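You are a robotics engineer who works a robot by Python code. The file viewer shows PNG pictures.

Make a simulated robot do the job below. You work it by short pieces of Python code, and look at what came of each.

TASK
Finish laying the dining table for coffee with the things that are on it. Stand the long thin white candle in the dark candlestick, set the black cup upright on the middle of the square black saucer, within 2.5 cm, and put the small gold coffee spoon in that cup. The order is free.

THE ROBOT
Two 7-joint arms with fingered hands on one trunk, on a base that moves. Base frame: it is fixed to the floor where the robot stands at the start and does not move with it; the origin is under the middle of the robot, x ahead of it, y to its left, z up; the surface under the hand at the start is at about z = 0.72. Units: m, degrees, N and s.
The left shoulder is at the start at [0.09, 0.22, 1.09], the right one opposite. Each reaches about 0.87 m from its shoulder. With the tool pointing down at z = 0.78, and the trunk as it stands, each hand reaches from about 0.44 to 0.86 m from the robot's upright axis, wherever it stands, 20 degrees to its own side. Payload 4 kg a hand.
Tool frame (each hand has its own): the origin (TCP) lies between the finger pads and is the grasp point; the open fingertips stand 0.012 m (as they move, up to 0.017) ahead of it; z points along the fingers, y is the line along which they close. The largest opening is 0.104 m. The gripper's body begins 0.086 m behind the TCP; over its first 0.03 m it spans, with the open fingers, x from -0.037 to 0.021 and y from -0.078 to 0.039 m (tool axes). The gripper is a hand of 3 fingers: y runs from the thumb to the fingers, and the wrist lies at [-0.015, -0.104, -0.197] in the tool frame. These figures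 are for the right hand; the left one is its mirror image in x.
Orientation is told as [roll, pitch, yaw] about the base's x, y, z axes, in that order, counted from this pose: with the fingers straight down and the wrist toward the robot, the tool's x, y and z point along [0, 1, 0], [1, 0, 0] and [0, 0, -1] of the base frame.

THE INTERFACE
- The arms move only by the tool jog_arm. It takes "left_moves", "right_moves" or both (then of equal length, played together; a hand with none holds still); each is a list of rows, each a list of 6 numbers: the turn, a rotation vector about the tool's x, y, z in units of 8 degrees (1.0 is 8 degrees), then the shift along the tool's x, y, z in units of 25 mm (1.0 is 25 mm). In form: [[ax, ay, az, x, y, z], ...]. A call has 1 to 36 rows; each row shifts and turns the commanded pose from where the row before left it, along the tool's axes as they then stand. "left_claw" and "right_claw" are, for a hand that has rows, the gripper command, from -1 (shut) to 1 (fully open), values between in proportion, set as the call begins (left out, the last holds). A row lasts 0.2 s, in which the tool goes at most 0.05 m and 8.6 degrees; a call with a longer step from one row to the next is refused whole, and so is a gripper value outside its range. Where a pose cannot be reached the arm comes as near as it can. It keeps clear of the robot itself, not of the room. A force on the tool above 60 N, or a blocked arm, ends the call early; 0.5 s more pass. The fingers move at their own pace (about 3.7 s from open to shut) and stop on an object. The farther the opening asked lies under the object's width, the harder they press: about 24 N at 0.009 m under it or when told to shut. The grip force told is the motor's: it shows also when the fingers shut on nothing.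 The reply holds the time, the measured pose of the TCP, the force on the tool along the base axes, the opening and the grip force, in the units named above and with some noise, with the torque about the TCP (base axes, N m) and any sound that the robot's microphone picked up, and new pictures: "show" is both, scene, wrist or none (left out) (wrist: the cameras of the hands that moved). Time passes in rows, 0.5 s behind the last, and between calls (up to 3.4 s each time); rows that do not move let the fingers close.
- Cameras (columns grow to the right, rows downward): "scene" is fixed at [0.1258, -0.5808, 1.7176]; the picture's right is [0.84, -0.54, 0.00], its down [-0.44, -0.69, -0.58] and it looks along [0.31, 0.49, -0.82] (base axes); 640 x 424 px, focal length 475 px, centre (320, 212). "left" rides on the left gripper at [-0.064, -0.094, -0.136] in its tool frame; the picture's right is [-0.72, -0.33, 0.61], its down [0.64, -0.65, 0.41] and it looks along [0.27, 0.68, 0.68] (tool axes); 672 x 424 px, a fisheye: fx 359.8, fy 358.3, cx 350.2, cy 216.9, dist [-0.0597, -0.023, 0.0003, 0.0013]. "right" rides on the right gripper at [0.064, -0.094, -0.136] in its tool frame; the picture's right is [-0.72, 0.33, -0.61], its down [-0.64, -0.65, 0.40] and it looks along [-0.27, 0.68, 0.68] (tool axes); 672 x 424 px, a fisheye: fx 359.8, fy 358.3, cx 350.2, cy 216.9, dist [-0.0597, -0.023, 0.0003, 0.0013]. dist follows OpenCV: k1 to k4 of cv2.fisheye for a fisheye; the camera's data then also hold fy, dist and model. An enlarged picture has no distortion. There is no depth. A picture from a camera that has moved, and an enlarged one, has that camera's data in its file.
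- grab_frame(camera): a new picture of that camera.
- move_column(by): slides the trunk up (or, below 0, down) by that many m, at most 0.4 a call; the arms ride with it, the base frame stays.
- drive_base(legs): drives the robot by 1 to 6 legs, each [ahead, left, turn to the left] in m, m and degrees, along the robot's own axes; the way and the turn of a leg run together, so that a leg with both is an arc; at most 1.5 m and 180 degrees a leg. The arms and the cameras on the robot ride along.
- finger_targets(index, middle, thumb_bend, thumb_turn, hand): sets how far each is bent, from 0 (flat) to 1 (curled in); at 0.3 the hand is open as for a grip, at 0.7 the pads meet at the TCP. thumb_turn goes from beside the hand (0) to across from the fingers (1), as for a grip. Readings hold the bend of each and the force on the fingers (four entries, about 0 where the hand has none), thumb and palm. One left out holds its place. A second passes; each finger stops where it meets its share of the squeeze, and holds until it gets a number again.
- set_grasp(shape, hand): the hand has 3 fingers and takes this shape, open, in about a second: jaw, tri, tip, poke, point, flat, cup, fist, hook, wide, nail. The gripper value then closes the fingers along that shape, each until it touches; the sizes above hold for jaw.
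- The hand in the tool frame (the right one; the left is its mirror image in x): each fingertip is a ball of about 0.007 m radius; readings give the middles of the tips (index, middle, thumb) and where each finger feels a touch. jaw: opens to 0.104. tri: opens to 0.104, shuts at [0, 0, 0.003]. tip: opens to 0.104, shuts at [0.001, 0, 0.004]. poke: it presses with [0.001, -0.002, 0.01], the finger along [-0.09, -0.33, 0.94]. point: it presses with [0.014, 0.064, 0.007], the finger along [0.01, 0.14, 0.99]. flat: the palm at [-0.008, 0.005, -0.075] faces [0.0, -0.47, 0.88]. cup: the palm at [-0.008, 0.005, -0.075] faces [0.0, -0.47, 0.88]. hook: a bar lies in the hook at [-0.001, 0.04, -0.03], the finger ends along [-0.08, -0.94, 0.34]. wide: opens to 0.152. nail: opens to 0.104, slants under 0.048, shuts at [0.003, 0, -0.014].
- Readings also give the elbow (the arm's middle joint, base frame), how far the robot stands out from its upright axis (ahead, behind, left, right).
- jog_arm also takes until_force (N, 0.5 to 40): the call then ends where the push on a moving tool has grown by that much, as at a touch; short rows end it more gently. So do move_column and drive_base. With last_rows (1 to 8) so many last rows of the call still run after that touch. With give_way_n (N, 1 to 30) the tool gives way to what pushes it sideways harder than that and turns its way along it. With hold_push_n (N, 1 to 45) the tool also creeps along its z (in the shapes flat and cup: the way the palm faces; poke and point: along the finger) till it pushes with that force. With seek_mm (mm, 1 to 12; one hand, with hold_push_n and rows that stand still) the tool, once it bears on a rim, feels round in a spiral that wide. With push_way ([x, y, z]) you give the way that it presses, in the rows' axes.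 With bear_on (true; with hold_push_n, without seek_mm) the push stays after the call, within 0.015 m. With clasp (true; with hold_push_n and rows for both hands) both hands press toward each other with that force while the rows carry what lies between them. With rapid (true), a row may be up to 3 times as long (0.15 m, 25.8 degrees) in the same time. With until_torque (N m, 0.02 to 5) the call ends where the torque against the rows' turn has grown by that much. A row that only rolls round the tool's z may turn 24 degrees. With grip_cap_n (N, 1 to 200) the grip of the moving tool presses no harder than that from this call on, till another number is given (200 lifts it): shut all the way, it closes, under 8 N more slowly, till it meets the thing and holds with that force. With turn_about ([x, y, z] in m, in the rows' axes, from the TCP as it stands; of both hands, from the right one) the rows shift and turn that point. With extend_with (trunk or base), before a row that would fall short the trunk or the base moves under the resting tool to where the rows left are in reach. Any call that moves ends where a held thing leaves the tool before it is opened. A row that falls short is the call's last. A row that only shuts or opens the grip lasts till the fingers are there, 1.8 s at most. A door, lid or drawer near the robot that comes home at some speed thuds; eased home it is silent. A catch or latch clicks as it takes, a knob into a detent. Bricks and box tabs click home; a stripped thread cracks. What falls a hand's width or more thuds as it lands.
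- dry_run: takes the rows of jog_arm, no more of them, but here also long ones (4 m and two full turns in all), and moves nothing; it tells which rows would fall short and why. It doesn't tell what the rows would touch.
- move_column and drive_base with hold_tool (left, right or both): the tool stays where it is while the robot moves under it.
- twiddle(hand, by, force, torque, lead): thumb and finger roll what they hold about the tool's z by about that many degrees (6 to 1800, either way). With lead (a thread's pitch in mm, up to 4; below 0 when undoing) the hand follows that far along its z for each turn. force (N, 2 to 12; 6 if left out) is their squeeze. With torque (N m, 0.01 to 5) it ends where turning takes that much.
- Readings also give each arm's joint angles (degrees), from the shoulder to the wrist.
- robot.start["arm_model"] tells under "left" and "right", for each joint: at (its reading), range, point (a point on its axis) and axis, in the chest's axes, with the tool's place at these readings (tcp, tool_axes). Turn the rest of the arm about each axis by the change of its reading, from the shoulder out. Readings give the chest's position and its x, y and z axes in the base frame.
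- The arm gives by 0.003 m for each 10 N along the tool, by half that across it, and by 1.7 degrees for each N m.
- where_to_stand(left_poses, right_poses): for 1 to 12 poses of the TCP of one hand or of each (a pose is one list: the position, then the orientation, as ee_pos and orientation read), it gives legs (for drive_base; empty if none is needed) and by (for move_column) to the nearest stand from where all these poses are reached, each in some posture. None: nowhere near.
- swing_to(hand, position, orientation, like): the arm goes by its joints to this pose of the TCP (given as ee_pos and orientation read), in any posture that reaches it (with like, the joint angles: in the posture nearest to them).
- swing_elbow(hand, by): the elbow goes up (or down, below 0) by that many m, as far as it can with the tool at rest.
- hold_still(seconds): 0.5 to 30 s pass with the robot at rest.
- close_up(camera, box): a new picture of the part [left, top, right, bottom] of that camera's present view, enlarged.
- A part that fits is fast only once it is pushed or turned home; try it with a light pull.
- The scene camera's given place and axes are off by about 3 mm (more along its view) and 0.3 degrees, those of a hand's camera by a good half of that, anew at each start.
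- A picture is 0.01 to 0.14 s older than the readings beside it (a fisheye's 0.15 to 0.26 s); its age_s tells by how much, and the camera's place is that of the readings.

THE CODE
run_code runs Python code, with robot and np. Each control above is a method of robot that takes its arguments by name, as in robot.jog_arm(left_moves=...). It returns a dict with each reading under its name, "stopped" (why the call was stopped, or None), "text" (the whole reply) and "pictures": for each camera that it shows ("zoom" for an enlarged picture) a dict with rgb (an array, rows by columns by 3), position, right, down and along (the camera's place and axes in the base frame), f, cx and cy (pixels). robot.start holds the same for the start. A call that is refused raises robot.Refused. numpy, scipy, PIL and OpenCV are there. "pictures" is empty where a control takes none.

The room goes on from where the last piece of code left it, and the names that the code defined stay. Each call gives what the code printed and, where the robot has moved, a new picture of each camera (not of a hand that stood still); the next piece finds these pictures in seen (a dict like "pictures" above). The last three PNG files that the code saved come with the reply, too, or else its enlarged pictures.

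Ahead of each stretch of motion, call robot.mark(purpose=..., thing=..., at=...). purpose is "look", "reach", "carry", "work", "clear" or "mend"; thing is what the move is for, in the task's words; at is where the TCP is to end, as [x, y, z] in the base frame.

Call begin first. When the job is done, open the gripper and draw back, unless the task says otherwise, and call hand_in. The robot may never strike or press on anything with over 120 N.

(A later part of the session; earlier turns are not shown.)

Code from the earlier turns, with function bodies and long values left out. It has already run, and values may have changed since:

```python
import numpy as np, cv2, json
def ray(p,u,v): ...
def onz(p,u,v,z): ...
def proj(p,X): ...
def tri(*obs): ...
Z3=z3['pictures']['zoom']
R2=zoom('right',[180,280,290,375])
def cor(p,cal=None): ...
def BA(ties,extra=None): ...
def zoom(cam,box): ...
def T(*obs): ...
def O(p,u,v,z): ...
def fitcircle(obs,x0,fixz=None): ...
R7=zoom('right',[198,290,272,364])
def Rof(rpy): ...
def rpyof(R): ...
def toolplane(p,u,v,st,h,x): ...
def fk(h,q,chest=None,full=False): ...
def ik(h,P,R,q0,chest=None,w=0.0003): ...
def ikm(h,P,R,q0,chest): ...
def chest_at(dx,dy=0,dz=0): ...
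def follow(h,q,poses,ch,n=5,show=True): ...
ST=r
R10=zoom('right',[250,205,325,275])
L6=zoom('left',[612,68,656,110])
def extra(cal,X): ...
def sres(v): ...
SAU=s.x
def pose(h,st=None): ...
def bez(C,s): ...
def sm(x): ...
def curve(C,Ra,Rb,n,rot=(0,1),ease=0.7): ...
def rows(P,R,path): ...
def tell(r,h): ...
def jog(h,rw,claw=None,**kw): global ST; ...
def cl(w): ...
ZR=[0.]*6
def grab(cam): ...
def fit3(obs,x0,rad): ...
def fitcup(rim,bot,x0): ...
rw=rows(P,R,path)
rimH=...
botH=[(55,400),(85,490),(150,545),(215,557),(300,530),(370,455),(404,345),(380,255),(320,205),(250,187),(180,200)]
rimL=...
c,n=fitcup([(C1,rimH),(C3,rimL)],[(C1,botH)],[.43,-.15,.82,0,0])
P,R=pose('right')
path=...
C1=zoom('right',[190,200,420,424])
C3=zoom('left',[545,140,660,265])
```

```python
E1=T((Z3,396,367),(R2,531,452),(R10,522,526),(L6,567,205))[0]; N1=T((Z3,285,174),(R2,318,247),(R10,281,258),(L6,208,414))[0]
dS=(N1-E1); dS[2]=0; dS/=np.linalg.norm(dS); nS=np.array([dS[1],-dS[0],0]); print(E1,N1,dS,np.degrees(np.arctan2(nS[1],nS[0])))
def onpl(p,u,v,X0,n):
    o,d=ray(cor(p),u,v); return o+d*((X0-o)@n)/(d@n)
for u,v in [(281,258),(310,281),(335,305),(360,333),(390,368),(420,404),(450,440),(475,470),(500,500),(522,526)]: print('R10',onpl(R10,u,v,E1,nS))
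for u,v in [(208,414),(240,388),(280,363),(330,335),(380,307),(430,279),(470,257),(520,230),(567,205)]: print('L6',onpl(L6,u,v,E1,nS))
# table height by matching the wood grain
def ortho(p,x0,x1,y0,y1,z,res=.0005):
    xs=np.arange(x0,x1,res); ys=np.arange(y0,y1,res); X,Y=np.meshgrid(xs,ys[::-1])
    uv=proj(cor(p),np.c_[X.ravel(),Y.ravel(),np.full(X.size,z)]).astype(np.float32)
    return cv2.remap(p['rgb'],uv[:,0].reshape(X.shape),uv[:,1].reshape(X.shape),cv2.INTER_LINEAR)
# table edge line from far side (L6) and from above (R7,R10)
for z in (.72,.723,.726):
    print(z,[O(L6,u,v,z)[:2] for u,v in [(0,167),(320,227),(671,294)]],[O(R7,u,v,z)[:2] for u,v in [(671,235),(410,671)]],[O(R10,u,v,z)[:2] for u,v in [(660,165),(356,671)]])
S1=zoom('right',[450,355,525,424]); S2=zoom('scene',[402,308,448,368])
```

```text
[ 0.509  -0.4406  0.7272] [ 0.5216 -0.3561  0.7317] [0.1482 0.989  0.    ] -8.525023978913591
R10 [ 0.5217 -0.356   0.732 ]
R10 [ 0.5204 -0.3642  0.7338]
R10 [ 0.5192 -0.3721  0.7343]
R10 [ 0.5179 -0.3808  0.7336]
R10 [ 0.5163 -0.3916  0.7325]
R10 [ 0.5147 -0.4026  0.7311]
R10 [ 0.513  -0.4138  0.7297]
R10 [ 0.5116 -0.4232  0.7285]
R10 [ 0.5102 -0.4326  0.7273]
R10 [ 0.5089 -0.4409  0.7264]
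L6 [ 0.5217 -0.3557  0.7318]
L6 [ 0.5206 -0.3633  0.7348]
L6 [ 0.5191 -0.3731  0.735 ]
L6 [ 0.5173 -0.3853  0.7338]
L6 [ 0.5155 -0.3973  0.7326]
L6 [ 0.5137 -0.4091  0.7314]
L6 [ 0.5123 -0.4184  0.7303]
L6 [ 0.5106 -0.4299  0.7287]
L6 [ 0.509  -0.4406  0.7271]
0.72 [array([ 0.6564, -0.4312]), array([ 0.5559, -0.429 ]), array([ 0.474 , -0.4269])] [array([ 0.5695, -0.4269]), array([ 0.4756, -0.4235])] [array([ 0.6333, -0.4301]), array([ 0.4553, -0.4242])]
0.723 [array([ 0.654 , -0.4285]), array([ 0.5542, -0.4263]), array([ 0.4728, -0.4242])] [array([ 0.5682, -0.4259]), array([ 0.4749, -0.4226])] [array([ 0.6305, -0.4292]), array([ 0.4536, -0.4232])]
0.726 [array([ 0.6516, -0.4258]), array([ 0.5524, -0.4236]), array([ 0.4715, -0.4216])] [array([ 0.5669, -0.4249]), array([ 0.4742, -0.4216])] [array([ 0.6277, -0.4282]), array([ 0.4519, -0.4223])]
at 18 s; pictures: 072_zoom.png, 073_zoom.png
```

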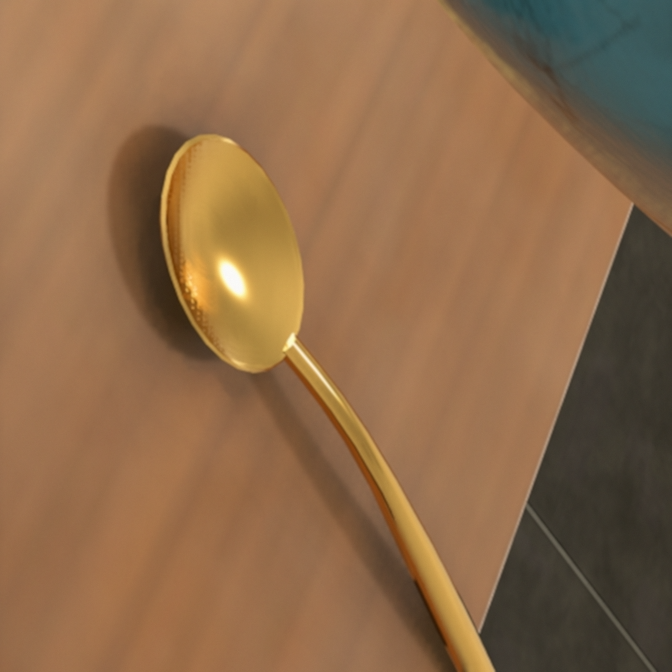

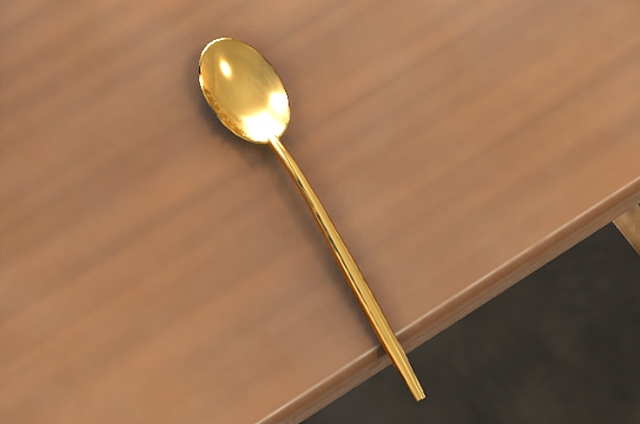

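```python
P,R=pose('right'); CUPN=np.array([.431,-.156])
yS=-.400; SG=E1+dS*(yS-E1[1])/dS[1]; SG[2]=.7365; RS=Rof([0,0,-8.5]); print(SG)
PRE=SG+[0,0,.03]
pathA=curve([P,P+[.004,0,.06],P+[.008,-.01,.095],PRE+[0,.04,.075],PRE+[0,0,.04],PRE],R,RS,14,rot=(.15,.85),ease=.5)
for p,Rr in pathA: print(p,rpyof(Rr).round(0))
for yw in (-8.5,10,25,40):
    b=np.array([-np.sin(np.radians(yw)),np.cos(np.radians(yw))]); Q=np.r_[CUPN-.034*b,.798]; RQ=Rof([-48,0,yw])
    pb=[(SG,RS)]+curve([SG,SG+[0,0,.1],Q+[0,-.03,.12],Q+[0,0,.07]],RS,RQ,14,rot=(.1,1))+[(Q+[0,0,.035],RQ),(Q,RQ)]
    print(yw,robot.dry_run(right_moves=rows(P,R,pathA+pb))['text'])
```

```text
[ 0.5151 -0.4     0.7365]
[ 0.4765 -0.1528  0.784 ] [-0. 17. 10.]
[ 0.4778 -0.155   0.7986] [-0. 17. 10.]
[ 0.4799 -0.1615  0.8132] [-0. 16.  9.]
[ 0.483  -0.1754  0.8259] [-0. 15.  7.]
[ 0.4873 -0.1982  0.8349] [-1. 13.  5.]
[ 0.4926 -0.2297  0.8389] [-1. 11.  3.]
[ 0.4985 -0.2669  0.8378] [-1.  8.  1.]
[ 0.504  -0.3053  0.8319] [-1.  6. -2.]
[ 0.5087 -0.3399  0.8224] [-1.  4. -4.]
[ 0.512  -0.367   0.8106] [-0.  2. -6.]
[ 0.5139 -0.3852  0.798 ] [-0.  1. -8.]
[ 0.5148 -0.3951  0.7858] [ 0.  0. -8.]
[ 0.515  -0.3992  0.775 ] [ 0.  0. -8.]
[ 0.5151 -0.4     0.7665] [ 0.  0. -8.]
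-8.5 every row is in reach
right fingertips at the last pose, as now bent (base frame): [[0.432, -0.191, 0.793], [0.43, -0.202, 0.805], [0.419, -0.192, 0.797]]
10 every row is in reach
right fingertips at the last pose, as now bent (base frame): [[0.443, -0.189, 0.793], [0.444, -0.2, 0.805], [0.431, -0.195, 0.797]]
25 every row is in reach
right fingertips at the last pose, as now bent (base frame): [[0.451, -0.185, 0.793], [0.455, -0.196, 0.805], [0.44, -0.193, 0.797]]
40 every row is in reach
right fingertips at the last pose, as now bent (base frame): [[0.457, -0.179, 0.793], [0.464, -0.188, 0.805], [0.449, -0.19, 0.797]]
at 18 s; pictures: scene
```

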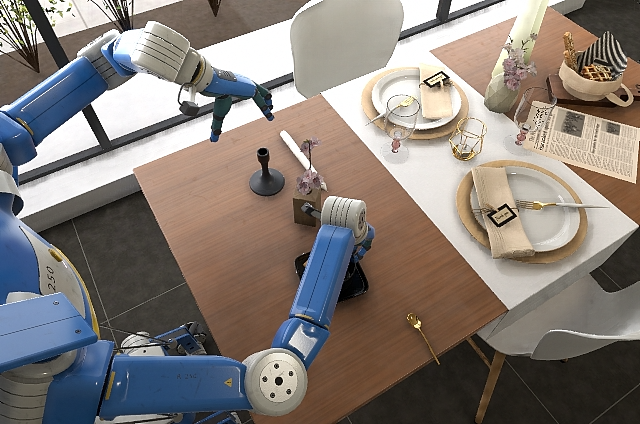

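```python
robot.mark(purpose='clear',thing='black cup',at=P.tolist())
r=jog('right',[ZR],claw=cl(.03))
robot.mark(purpose='reach',thing='small gold coffee spoon',at=SG.tolist())
r=jog('right',rows(P,R,pathA))
S1=zoom('right',[230,190,410,370]); S2=zoom('scene',[285,225,380,315]); S3=zoom('left',[605,55,662,112])
```

```text
t 18.9 stopped None
   right_ee_pos: [0.4755, -0.1527, 0.7719]
   right_orientation: [-0.1, 17.1, 10.1]
   right_ft_force: [0.5, -0.4, -0.2]
   right_mean force: [-0.1, 0.07, -0.15]
   right_moment: [-0.02, 0.0, 0.0]
   right_opening: 0.0297
   right_grip_force: 0.0
   right_shape: jaw
   right_bend: [0.59, 0.59, 0.59, 1.0]
   right_finger forces: [0.0, 0.0, 0.1, 0.0, 0.0, 0.0]
   right_fingertips: [[0.0062, 0.0217, 0.0047], [-0.0112, 0.0222, 0.0034], [-0.0008, -0.0234, 0.0028]]
   right_joint angles: [56.8, 38.4, -46.2, 76.8, -125.2, 79.9, -149.9]
   right_elbow: [0.1737, -0.3596, 0.9703]
   right joints allow a turn about the tool's z of: [90.0, -20.0]
   chest position: [-0.1786, 0.0009, 1.0745]
t 22.3 stopped None
   right_ee_pos: [0.5139, -0.4028, 0.7666]
   right_orientation: [-0.1, 0.2, -8.7]
   right_ft_force: [0.3, -0.3, -0.2]
   right_moment: [0.01, 0.03, -0.02]
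   right_opening: 0.0297
   right_grip_force: 0.0
   right_shape: jaw
   right_bend: [0.59, 0.59, 0.59, 1.0]
   right_finger forces: [0.0, 0.0, 0.0, 0.1, 0.0, 0.0]
   right_fingertips: [[0.0062, 0.0217, 0.0047], [-0.0112, 0.0222, 0.0034], [-0.0008, -0.0234, 0.0028]]
   right_joint angles: [42.4, 57.7, -36.0, 74.1, -128.5, 57.9, -150.9]
   right_elbow: [0.0905, -0.4613, 0.9716]
   right joints allow a turn about the tool's z of: [100.0, -10.0]
   chest position: [-0.1791, -0.0017, 1.0721]
at 22 s; pictures: scene, right, 081_zoom.png, 082_zoom.png, 083_zoom.png
```

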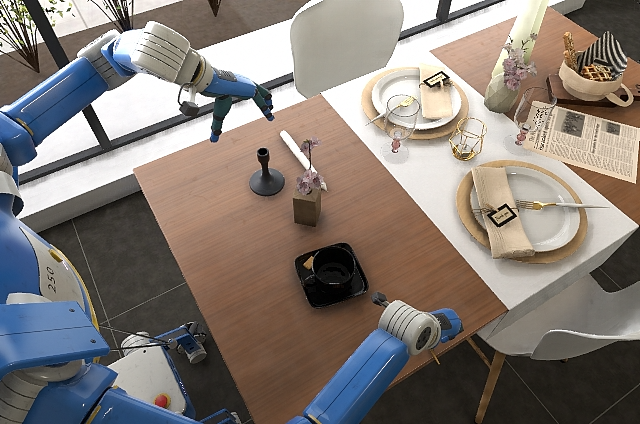

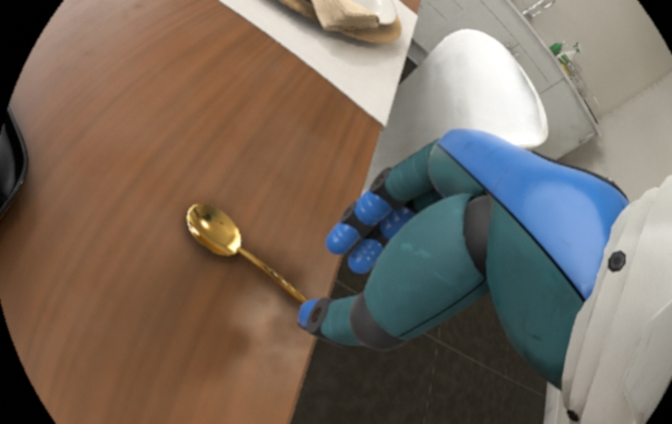

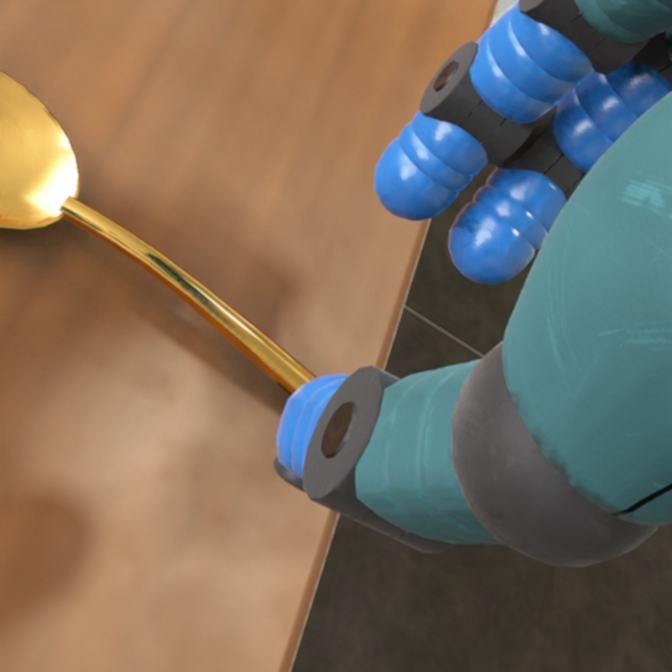

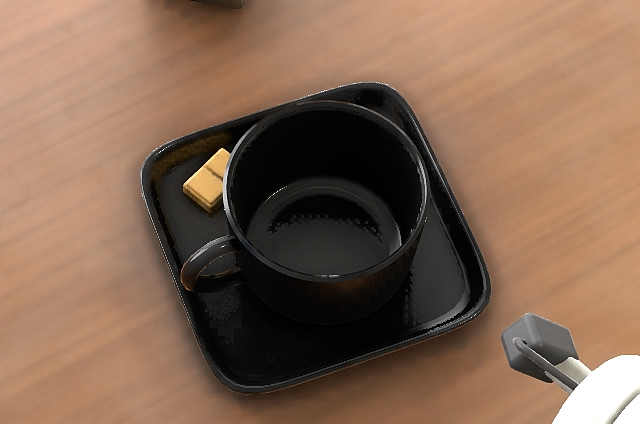

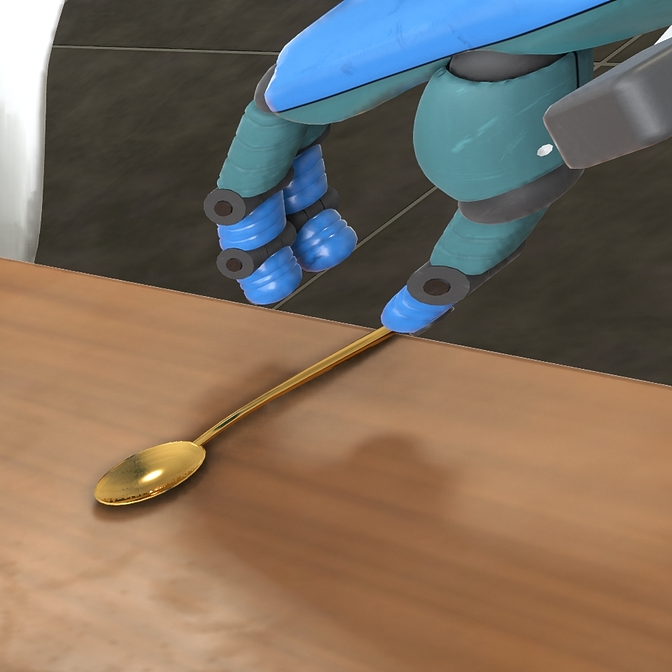

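```python
P,R=pose('right'); tips=P+np.array(ST['right_fingertips'])@R.T
print(tips); print(proj(cor(S1),tips),proj(cor(S3),tips))
print('index',T((S1,412,182),(S3,264,284)),'middle',T((S1,487,246),(S3,317,251)))
print('neck',T((S1,67,208),(S3,198,443)))
for u,v in [(67,208),(150,258),(225,317),(300,380)]: print(onpl(S1,u,v,E1,nS))
rimS=[(223,195),(235,145),(270,112),(320,100),(380,114),(415,150),(428,195),(415,238),(380,268),(330,281),(275,268),(237,235)]
print('cup',fitcircle([(S2,rimS)],[.43,-.156,.795,.048],fixz=.7955),SAU[:2])
```

```text
[[ 0.5363 -0.4     0.7618]
 [ 0.5341 -0.4172  0.7631]
 [ 0.4906 -0.4001  0.7639]]
[[409.7219 189.3024]
 [491.9659 249.194 ]
 [340.2002 450.1943]] [[267.2967 294.72  ]
 [320.4856 256.8233]
 [415.0686 313.0334]]
index (array([ 0.5367, -0.3989,  0.7658]), [0.0017023464283794517, 0.0017023464283795206]) middle (array([ 0.5341, -0.4157,  0.7655]), [0.0014931575076312816, 0.001493157507631249])
neck (array([ 0.5181, -0.358 ,  0.7336]), [0.0002062073950436717, 0.00020620739504364827])
[ 0.5212 -0.359   0.7282]
[ 0.519  -0.3739  0.7315]
[ 0.5166 -0.3898  0.7309]
[ 0.514  -0.4073  0.7293]
cup (array([ 0.4304, -0.1569,  0.795 ,  0.0482]), array([-0.3,  0.1,  0.5, -0.1,  0.2, -0.8, -0.1,  0.5,  0.1,  0.2, -0.2,
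       -0.2])) [ 0.4304 -0.1484]
at 22 s; pictures: none, as the robot has not moved
```

```python
zs=[.005,.010,.015,.020,.024,.027,.029,.0305,.032,.0335,.035,.0365]
path=[(P+np.array([.0004,.005,0])*min((i+1)/4,1)-[0,0,z],R) for i,z in enumerate(zs)]
r=jog('right',rows(P,R,path),claw=cl(.022),until_force=2.0)
S1=zoom('right',[230,190,410,370]); S3=zoom('left',[605,55,662,112])
```

```text
t 25.4 stopped stopped in row 12 (right hand): the force on the tool changed by as much as was asked; the commanded pose now lies on the row's line, as far along as the tool got
   right_ee_pos: [0.5155, -0.3954, 0.733]
   right_orientation: [-0.1, 0.2, -8.7]
   right_ft_force: [0.0, 0.1, 0.1]
   right_moment: [-0.01, 0.01, -0.01]
   right_opening: 0.0216
   right_grip_force: 0.1
   right_shape: jaw
   right_bend: [0.62, 0.62, 0.62, 1.0]
   right_finger forces: [0.4, 0.0, 0.0, 0.0, 0.0, 0.0]
   right_fingertips: [[0.0058, 0.0179, 0.0039], [-0.0115, 0.0185, 0.0039], [-0.0001, -0.0193, 0.0026]]
   right_touch: [[0.0097, 0.0192, 0.0122], -, -]
   right_joint angles: [41.3, 55.2, -37.8, 71.6, -130.5, 54.3, -150.2]
   right_elbow: [0.0938, -0.4507, 0.9593]
   right joints allow a turn about the tool's z of: [90.0, -10.0]
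   chest position: [-0.1792, -0.0016, 1.0721]
   stopped in row 12 (right hand): the force on the tool changed by as much as was asked; the commanded pose now lies on the row's line, as far along as the tool got
at 25 s; pictures: scene, right, 086_zoom.png, 087_zoom.png
```

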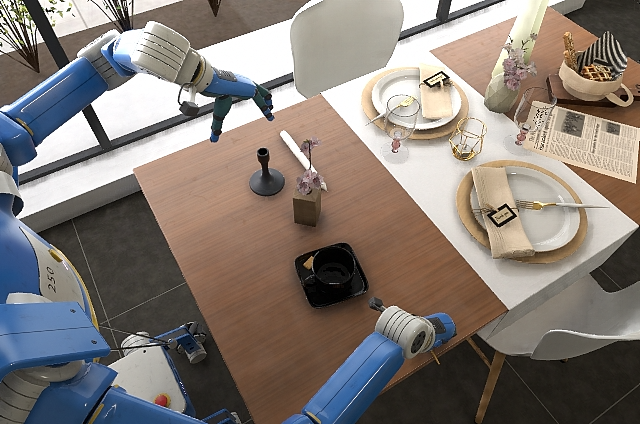

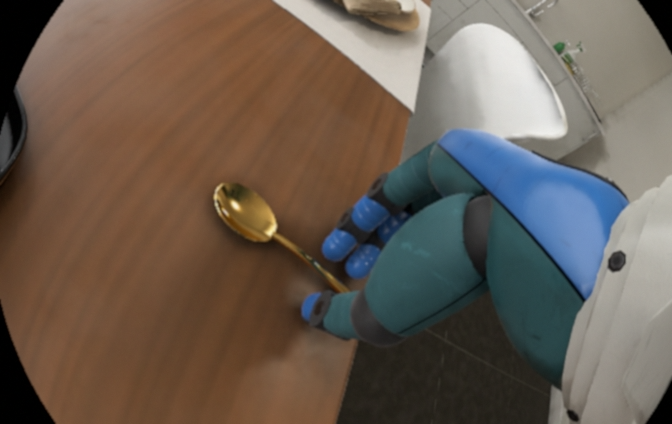

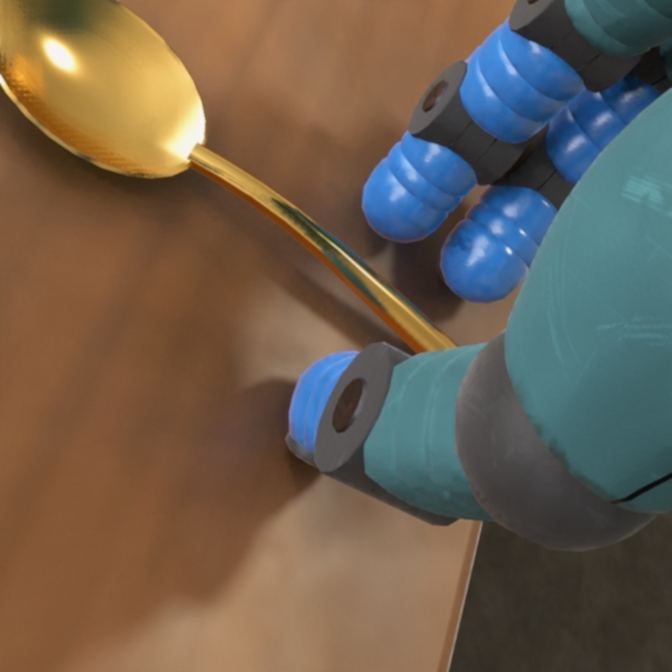

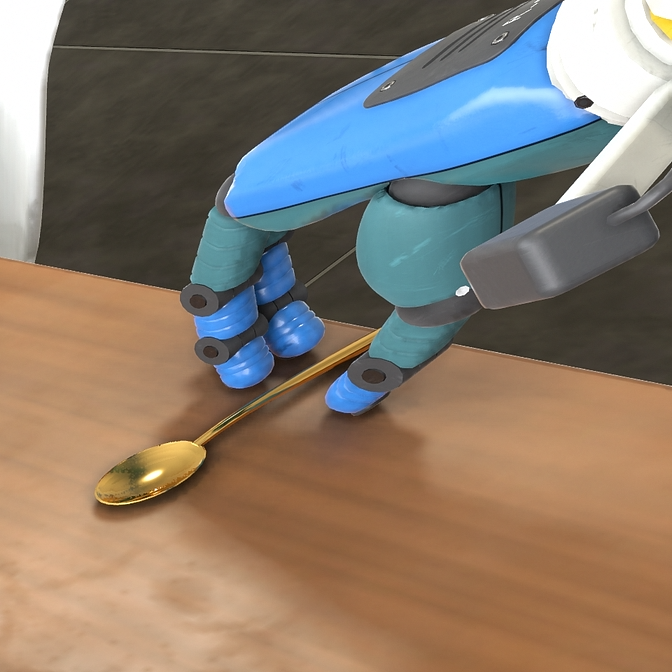

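```python
r=jog('right',[ZR]*7,claw=-1,grip_cap_n=8,hold_push_n=2)
S1=zoom('right',[230,190,410,370]); S3=zoom('left',[605,55,662,112])
```

```text
t 28.2 stopped None
   right_ee_pos: [0.5155, -0.3955, 0.7342]
   right_orientation: [-0.1, 0.1, -8.7]
   right_ft_force: [-0.4, 0.1, 1.7]
   right_mean force: [-0.32, 0.11, 2.33]
   right_moment: [-0.04, -0.02, 0.0]
   right_opening: 0.0
   right_grip_force: 7.6
   right_shape: jaw
   right_bend: [0.7, 0.71, 0.7, 1.0]
   right_finger forces: [6.6, 1.5, 0.0, 0.0, 8.0, 0.1]
   right_fingertips: [[0.0051, 0.0062, 0.0053], [-0.0115, 0.0045, 0.0028], [-0.0004, -0.0087, 0.0028]]
   right_touch: [[0.0066, 0.0013, 0.0049], [-0.0113, 0.0014, 0.0065], [0.0001, -0.0029, 0.0051]]
   right_joint angles: [41.2, 55.3, -37.8, 71.7, -130.5, 54.4, -150.1]
   right_elbow: [0.0938, -0.4507, 0.9593]
   right joints allow a turn about the tool's z of: [90.0, -10.0]
   chest position: [-0.1795, -0.0014, 1.0721]
at 28 s; pictures: scene, right, 090_zoom.png, 091_zoom.png
```

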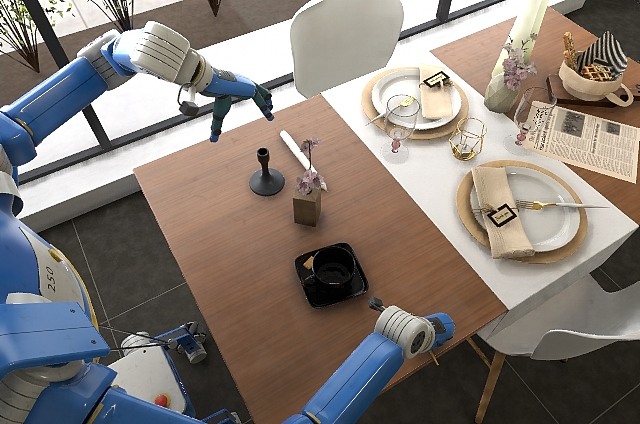

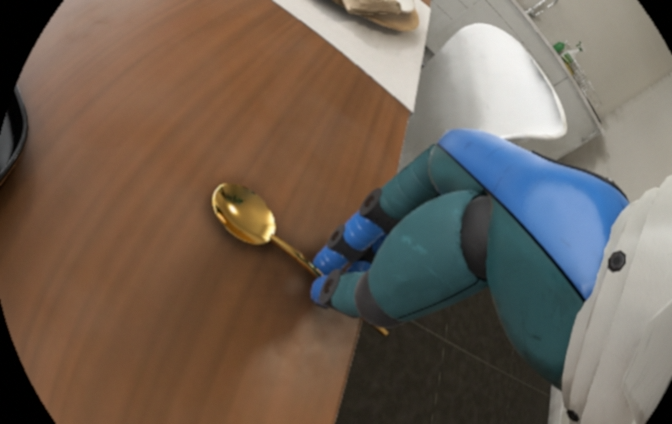

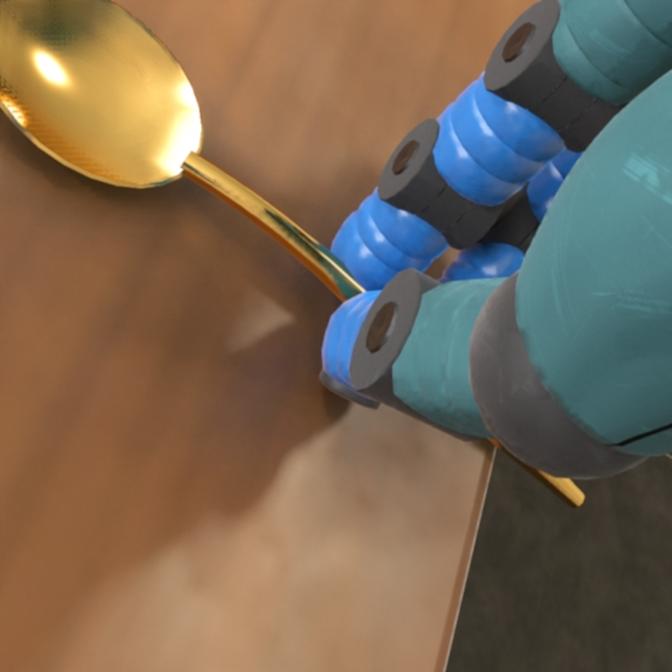

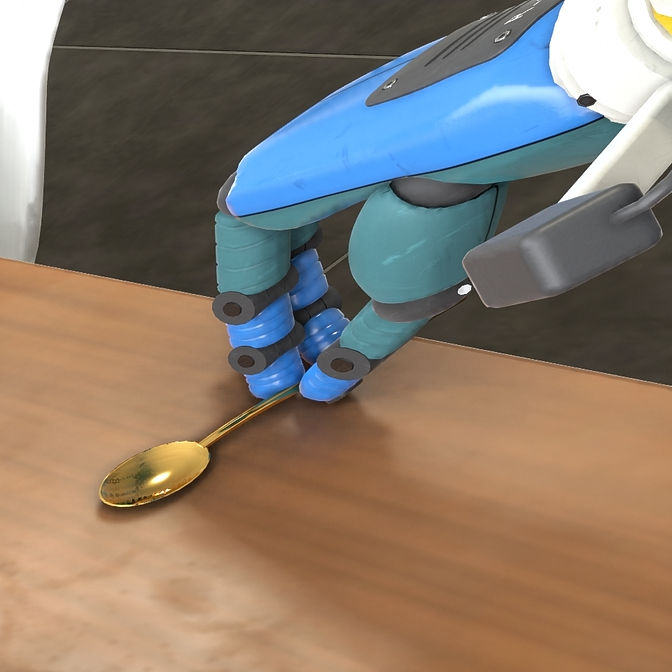

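```python
P,R=pose('right'); PS,RSg=P.copy(),R.copy(); S1a=S1
robot.mark(purpose='carry',thing='small gold coffee spoon',at=[.438,-.187,.795])
path=[(P+d,R) for d in ([0,0,.005],[0,0,.013],[0,.002,.022],[-.001,.006,.032])]
r=jog('right',rows(P,R,path))
S1=zoom('right',[230,190,410,370]); S3=zoom('left',[600,50,662,112])
```

```text
t 29.7 stopped None
   right_ee_pos: [0.5146, -0.3893, 0.7651]
   right_orientation: [-0.1, 0.2, -8.7]
   right_ft_force: [0.9, -0.1, 0.4]
   right_moment: [0.04, 0.02, -0.01]
   right_opening: 0.0
   right_grip_force: 3.1
   right_shape: jaw
   right_bend: [0.7, 0.71, 0.7, 1.0]
   right_finger forces: [0.1, 0.0, 0.0, 0.0, 0.0, 0.0]
   right_fingertips: [[0.006, 0.0035, 0.0037], [-0.0115, 0.0045, 0.0028], [-0.0016, -0.0049, 0.0014]]
   right_joint angles: [42.8, 57.5, -37.4, 75.4, -129.4, 58.2, -148.6]
   right_elbow: [0.0948, -0.4567, 0.9748]
   right joints allow a turn about the tool's z of: [100.0, -10.0]
   chest position: [-0.179, -0.0017, 1.0721]
at 30 s; pictures: scene, right, 094_zoom.png, 095_zoom.png
```

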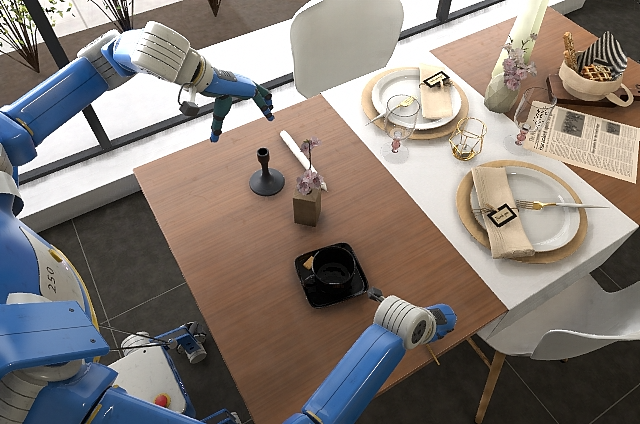

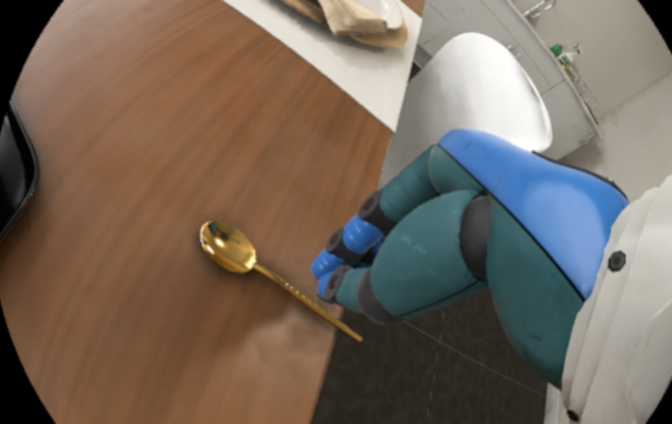

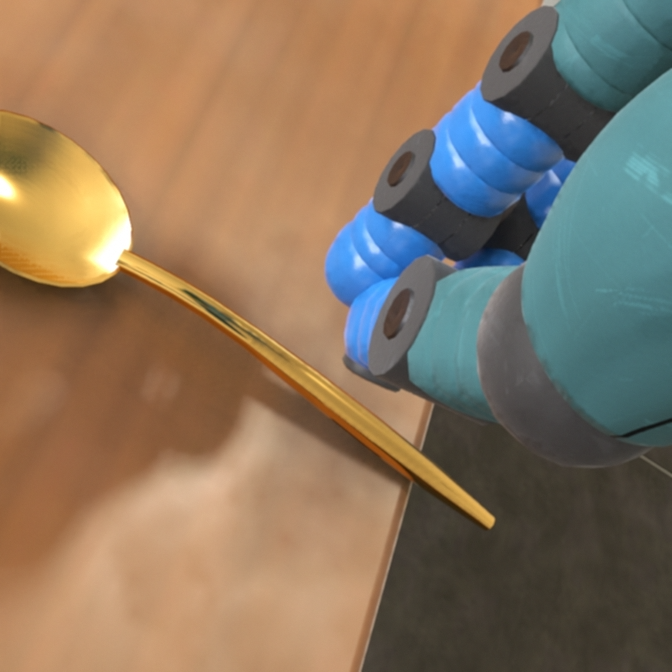

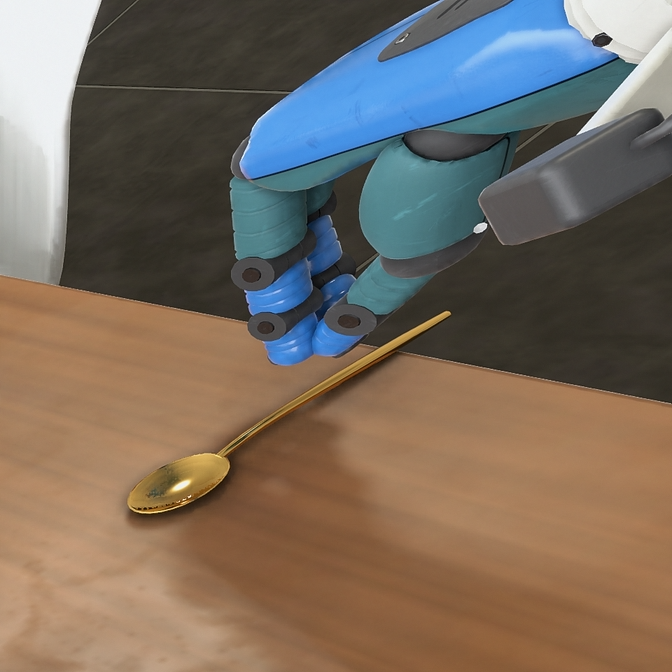

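```python
print('neck',T((S1,123,260),(S3,222,455)),'end',T((S1,492,523),(S3,449,314)))
robot.mark(purpose='mend',thing='small gold coffee spoon',at=[.515,-.395,.722])
r=robot.set_grasp(shape='nail',hand='right'); ST=r; tell(r,'right')
```

```text
neck (array([ 0.5127, -0.3557,  0.7362]), [0.0012476850105393848, 0.0012476850105392738]) end (array([ 0.5004, -0.431 ,  0.7405]), [0.001958115675363596, 0.0019581156753636785])
t 30.6 stopped None
   right_ee_pos: [0.5145, -0.3891, 0.765]
   right_orientation: [-0.1, 0.2, -8.7]
   right_ft_force: [0.8, -0.4, -0.1]
   right_moment: [-0.02, 0.0, -0.01]
   right_opening: 0.0967
   right_grip_force: 0.1
   right_shape: nail
   right_bend: [0.31, 0.92, 0.32, 0.98]
   right_finger forces: [0.0, 0.0, 0.1, 0.0, 0.0, 0.0]
   right_fingertips: [[0.0014, 0.056, 0.0025], [-0.0097, -0.0039, -0.0462], [-0.0004, -0.0566, 0.0028]]
   right_joint angles: [42.8, 57.4, -37.4, 75.4, -129.4, 58.1, -148.6]
   right_elbow: [0.0948, -0.4567, 0.9748]
   chest position: [-0.1791, -0.0017, 1.0721]
at 31 s; pictures: scene, right
```

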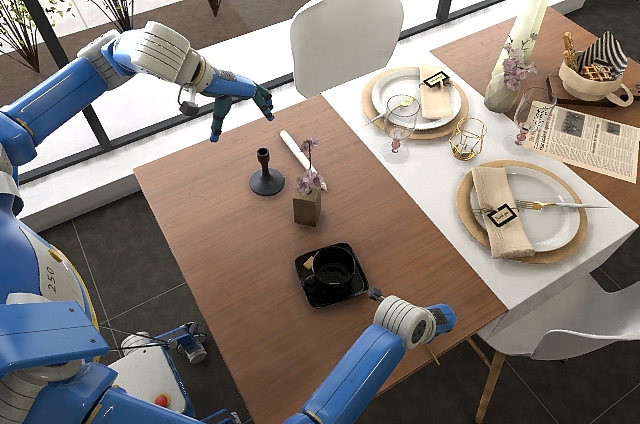

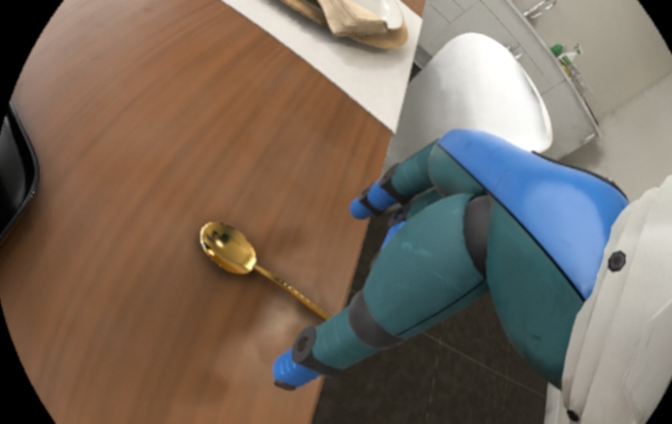

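```python
S1=zoom('right',[230,190,410,370]); S3=zoom('left',[600,50,662,112]); S2=zoom('scene',[402,308,448,368])
for p in (S1,S1a,S3,L6): print(p['position'],p['along'],p['f'],p['cx'],p['cy'])
print(proj(cor(S2),E1))
```

```text
[ 0.431  -0.3131  0.9009] [ 0.6342 -0.3673 -0.6803] 1188.1 453.9 93.3
[ 0.4318 -0.3178  0.8688] [ 0.6342 -0.3691 -0.6794] 1188.1 453.9 93.3
[0.2641 0.0014 1.2036] [ 0.6829  0.2688 -0.6792] 862.0 -801.2 900.6
[0.2668 0.0027 1.2022] [ 0.6832  0.269  -0.6789] 1304.5 -1317.3 1092.3
[420.9818 399.3157]
at 31 s; pictures: 099_zoom.png, 100_zoom.png, 101_zoom.png
```

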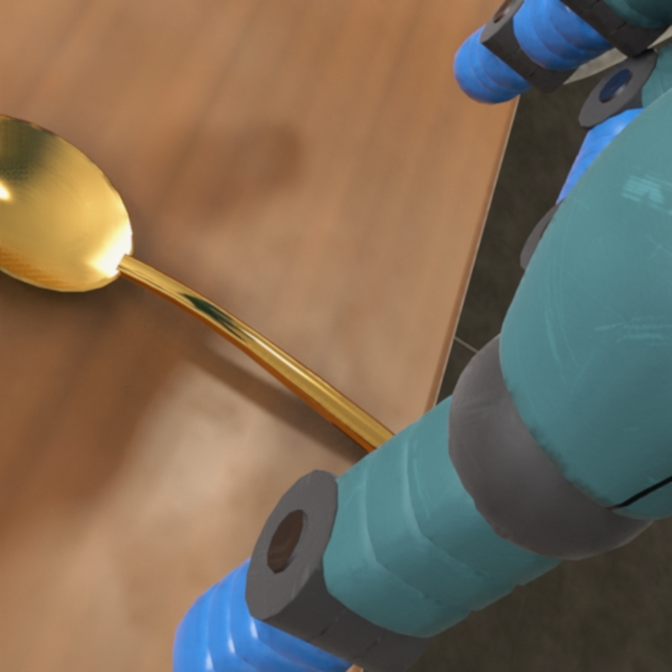

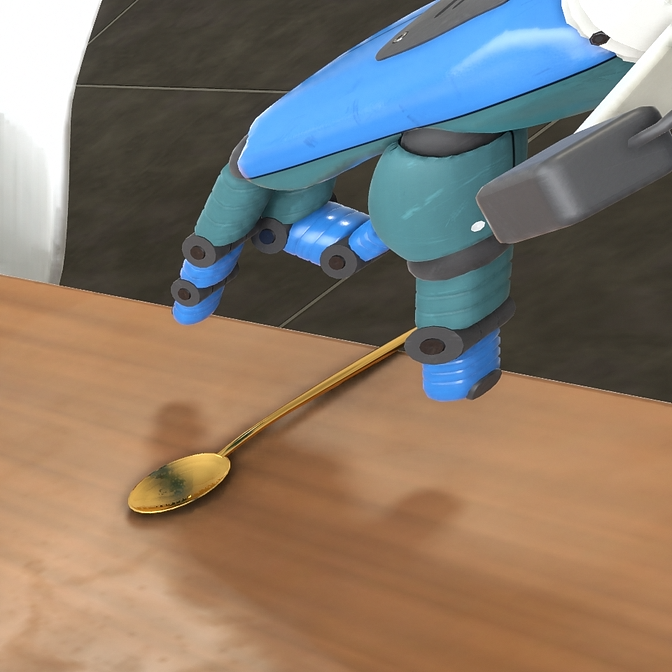

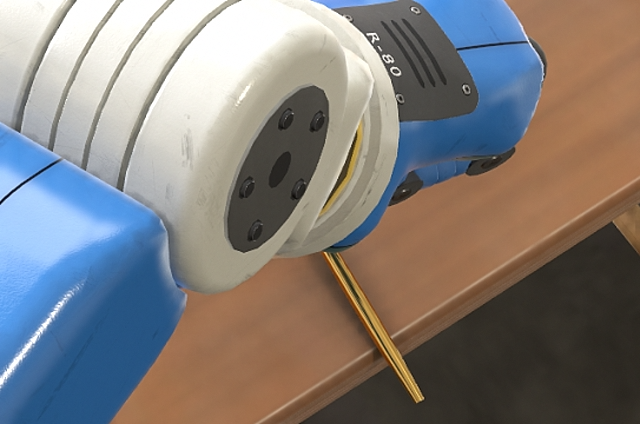

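```python
for u,v,z in [(123,265,.727),(215,315,.7295),(300,380,.728),(380,441,.726)]: print(O(S1,u,v,z))
P,R=pose('right'); E=np.array([.5148,-.3955,.735])
r=jog('right',rows(P,R,curve([P,P+[0,-.006,-.008],E],R,R,13,ease=.3)),claw=cl(.016),grip_cap_n=200)
S1=zoom('right',[230,190,410,370]); S3=zoom('left',[600,50,662,112])
```

```text
[ 0.5179 -0.3583  0.727 ]
[ 0.5168 -0.3751  0.7295]
[ 0.5146 -0.3943  0.728 ]
[ 0.5128 -0.4138  0.726 ]
t 33.6 stopped None
   right_ee_pos: [0.516, -0.3962, 0.7332]
   right_orientation: [-0.1, 0.2, -8.7]
   right_ft_force: [0.1, 0.1, -0.3]
   right_moment: [0.01, 0.04, -0.03]
   right_opening: 0.0169
   right_grip_force: 0.1
   right_shape: nail
   right_bend: [0.73, 0.93, 0.5, 1.0]
   right_finger forces: [0.0, 0.0, 0.0, 0.0, 0.0, 0.1]
   right_fingertips: [[0.0027, 0.0147, -0.0137], [-0.0093, -0.0034, -0.047], [0.0025, -0.0164, -0.0155]]
   right_joint angles: [41.6, 55.8, -38.6, 72.0, -130.1, 54.2, -149.7]
   right_elbow: [0.0902, -0.4541, 0.9625]
   right joints allow a turn about the tool's z of: [90.0, -10.0]
   chest position: [-0.179, -0.0017, 1.0721]
at 34 s; pictures: scene, right, 103_zoom.png, 104_zoom.png
```

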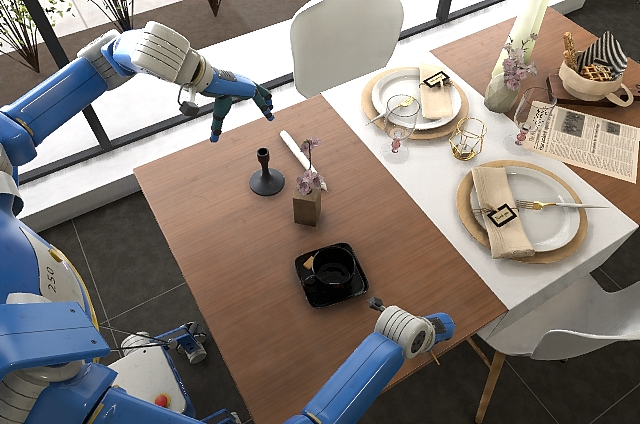

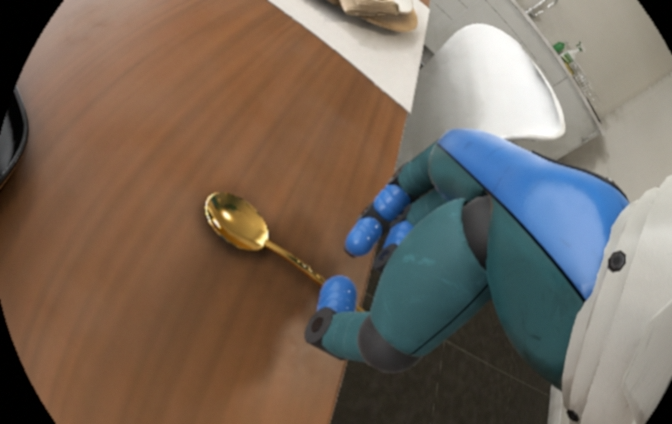

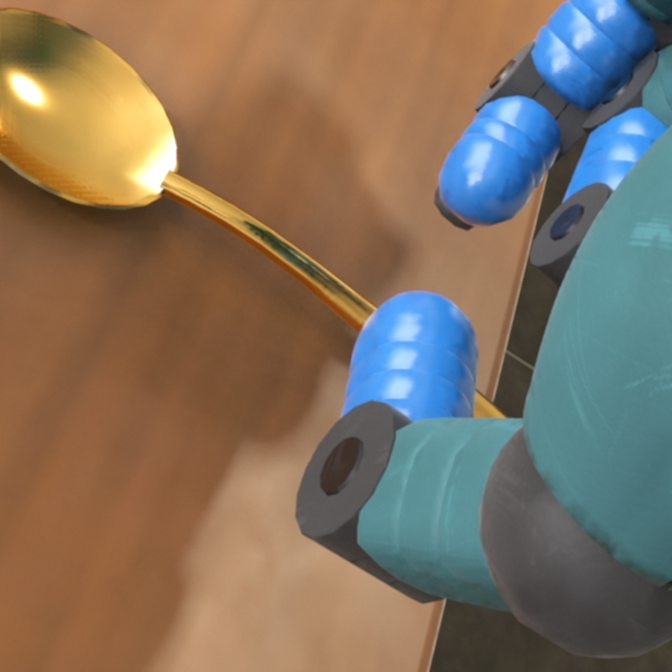

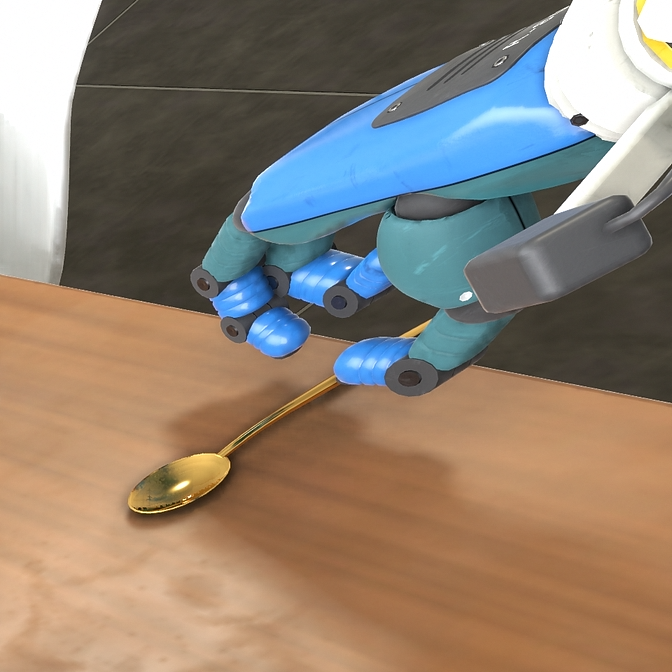

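```python
P,R=pose('right')
zs=[.005,.010,.013,.015,.0165,.018,.0195,.021,.0225,.024]
path=[(P+np.array([-.0005,0,0])*min((i+1)/2,1)-[0,0,z],R) for i,z in enumerate(zs)]
r=jog('right',rows(P,R,path),until_force=3.0)
S1=zoom('right',[230,170,410,350])
if r['stopped'] and r['right_ee_pos'][2]<.7185:
    r=jog('right',[ZR]*7,claw=-1,grip_cap_n=5,hold_push_n=3)
    S1=zoom('right',[230,170,410,350]); S3=zoom('left',[600,50,662,112])
```

```text
t 36.4 stopped stopped in row 10 (right hand): the force on the tool changed by as much as was asked; the commanded pose now lies on the row's line, as far along as the tool got
   right_ee_pos: [0.5144, -0.3976, 0.7131]
   right_orientation: [-0.1, 0.1, -8.7]
   right_ft_force: [0.0, -0.5, 0.0]
   right_moment: [-0.01, 0.0, -0.01]
   right_opening: 0.0158
   right_grip_force: 0.1
   right_shape: nail
   right_bend: [0.73, 0.93, 0.5, 1.0]
   right_finger forces: [1.1, 0.0, 0.0, 0.0, 0.2, 0.1]
   right_fingertips: [[0.0027, 0.0147, -0.0137], [-0.0093, -0.0034, -0.047], [0.0025, -0.0164, -0.0155]]
   right_touch: [[0.0063, 0.0115, -0.0067], -, -]
   right_joint angles: [40.8, 54.5, -39.5, 69.9, -130.8, 51.7, -149.8]
   right_elbow: [0.0918, -0.4464, 0.954]
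   right joints allow a turn about the tool's z of: [90.0, -10.0]
   chest position: [-0.1794, -0.0015, 1.0721]
   stopped in row 10 (right hand): the force on the tool changed by as much as was asked; the commanded pose now lies on the row's line, as far along as the tool got
t 39.3 stopped None
   right_ee_pos: [0.515, -0.3957, 0.7126]
   right_orientation: [0.0, 0.1, -8.7]
   right_ft_force: [-1.4, 0.1, 2.9]
   right_mean force: [0.06, -0.09, 2.75]
   right_moment: [0.0, -0.03, -0.01]
   right_opening: 0.0024
   right_grip_force: 5.3
   right_shape: nail
   right_bend: [0.76, 0.99, 0.5, 1.0]
   right_finger forces: [5.8, 0.1, 0.0, 0.0, 3.2, 0.1]
   right_fingertips: [[0.0041, 0.0052, -0.0152], [-0.0098, -0.0026, -0.0562], [0.0017, -0.0096, -0.0166]]
   right_touch: [[0.0052, 0.0042, -0.0117], -, [0.0031, -0.0038, -0.0148]]
   right_joint angles: [40.7, 54.5, -39.6, 69.9, -130.8, 51.5, -149.8]
   right_elbow: [0.0918, -0.4464, 0.954]
   right joints allow a turn about the tool's z of: [90.0, -10.0]
   chest position: [-0.1796, -0.0014, 1.0721]
at 39 s; pictures: scene, right, 107_zoom.png, 109_zoom.png, 110_zoom.png
```

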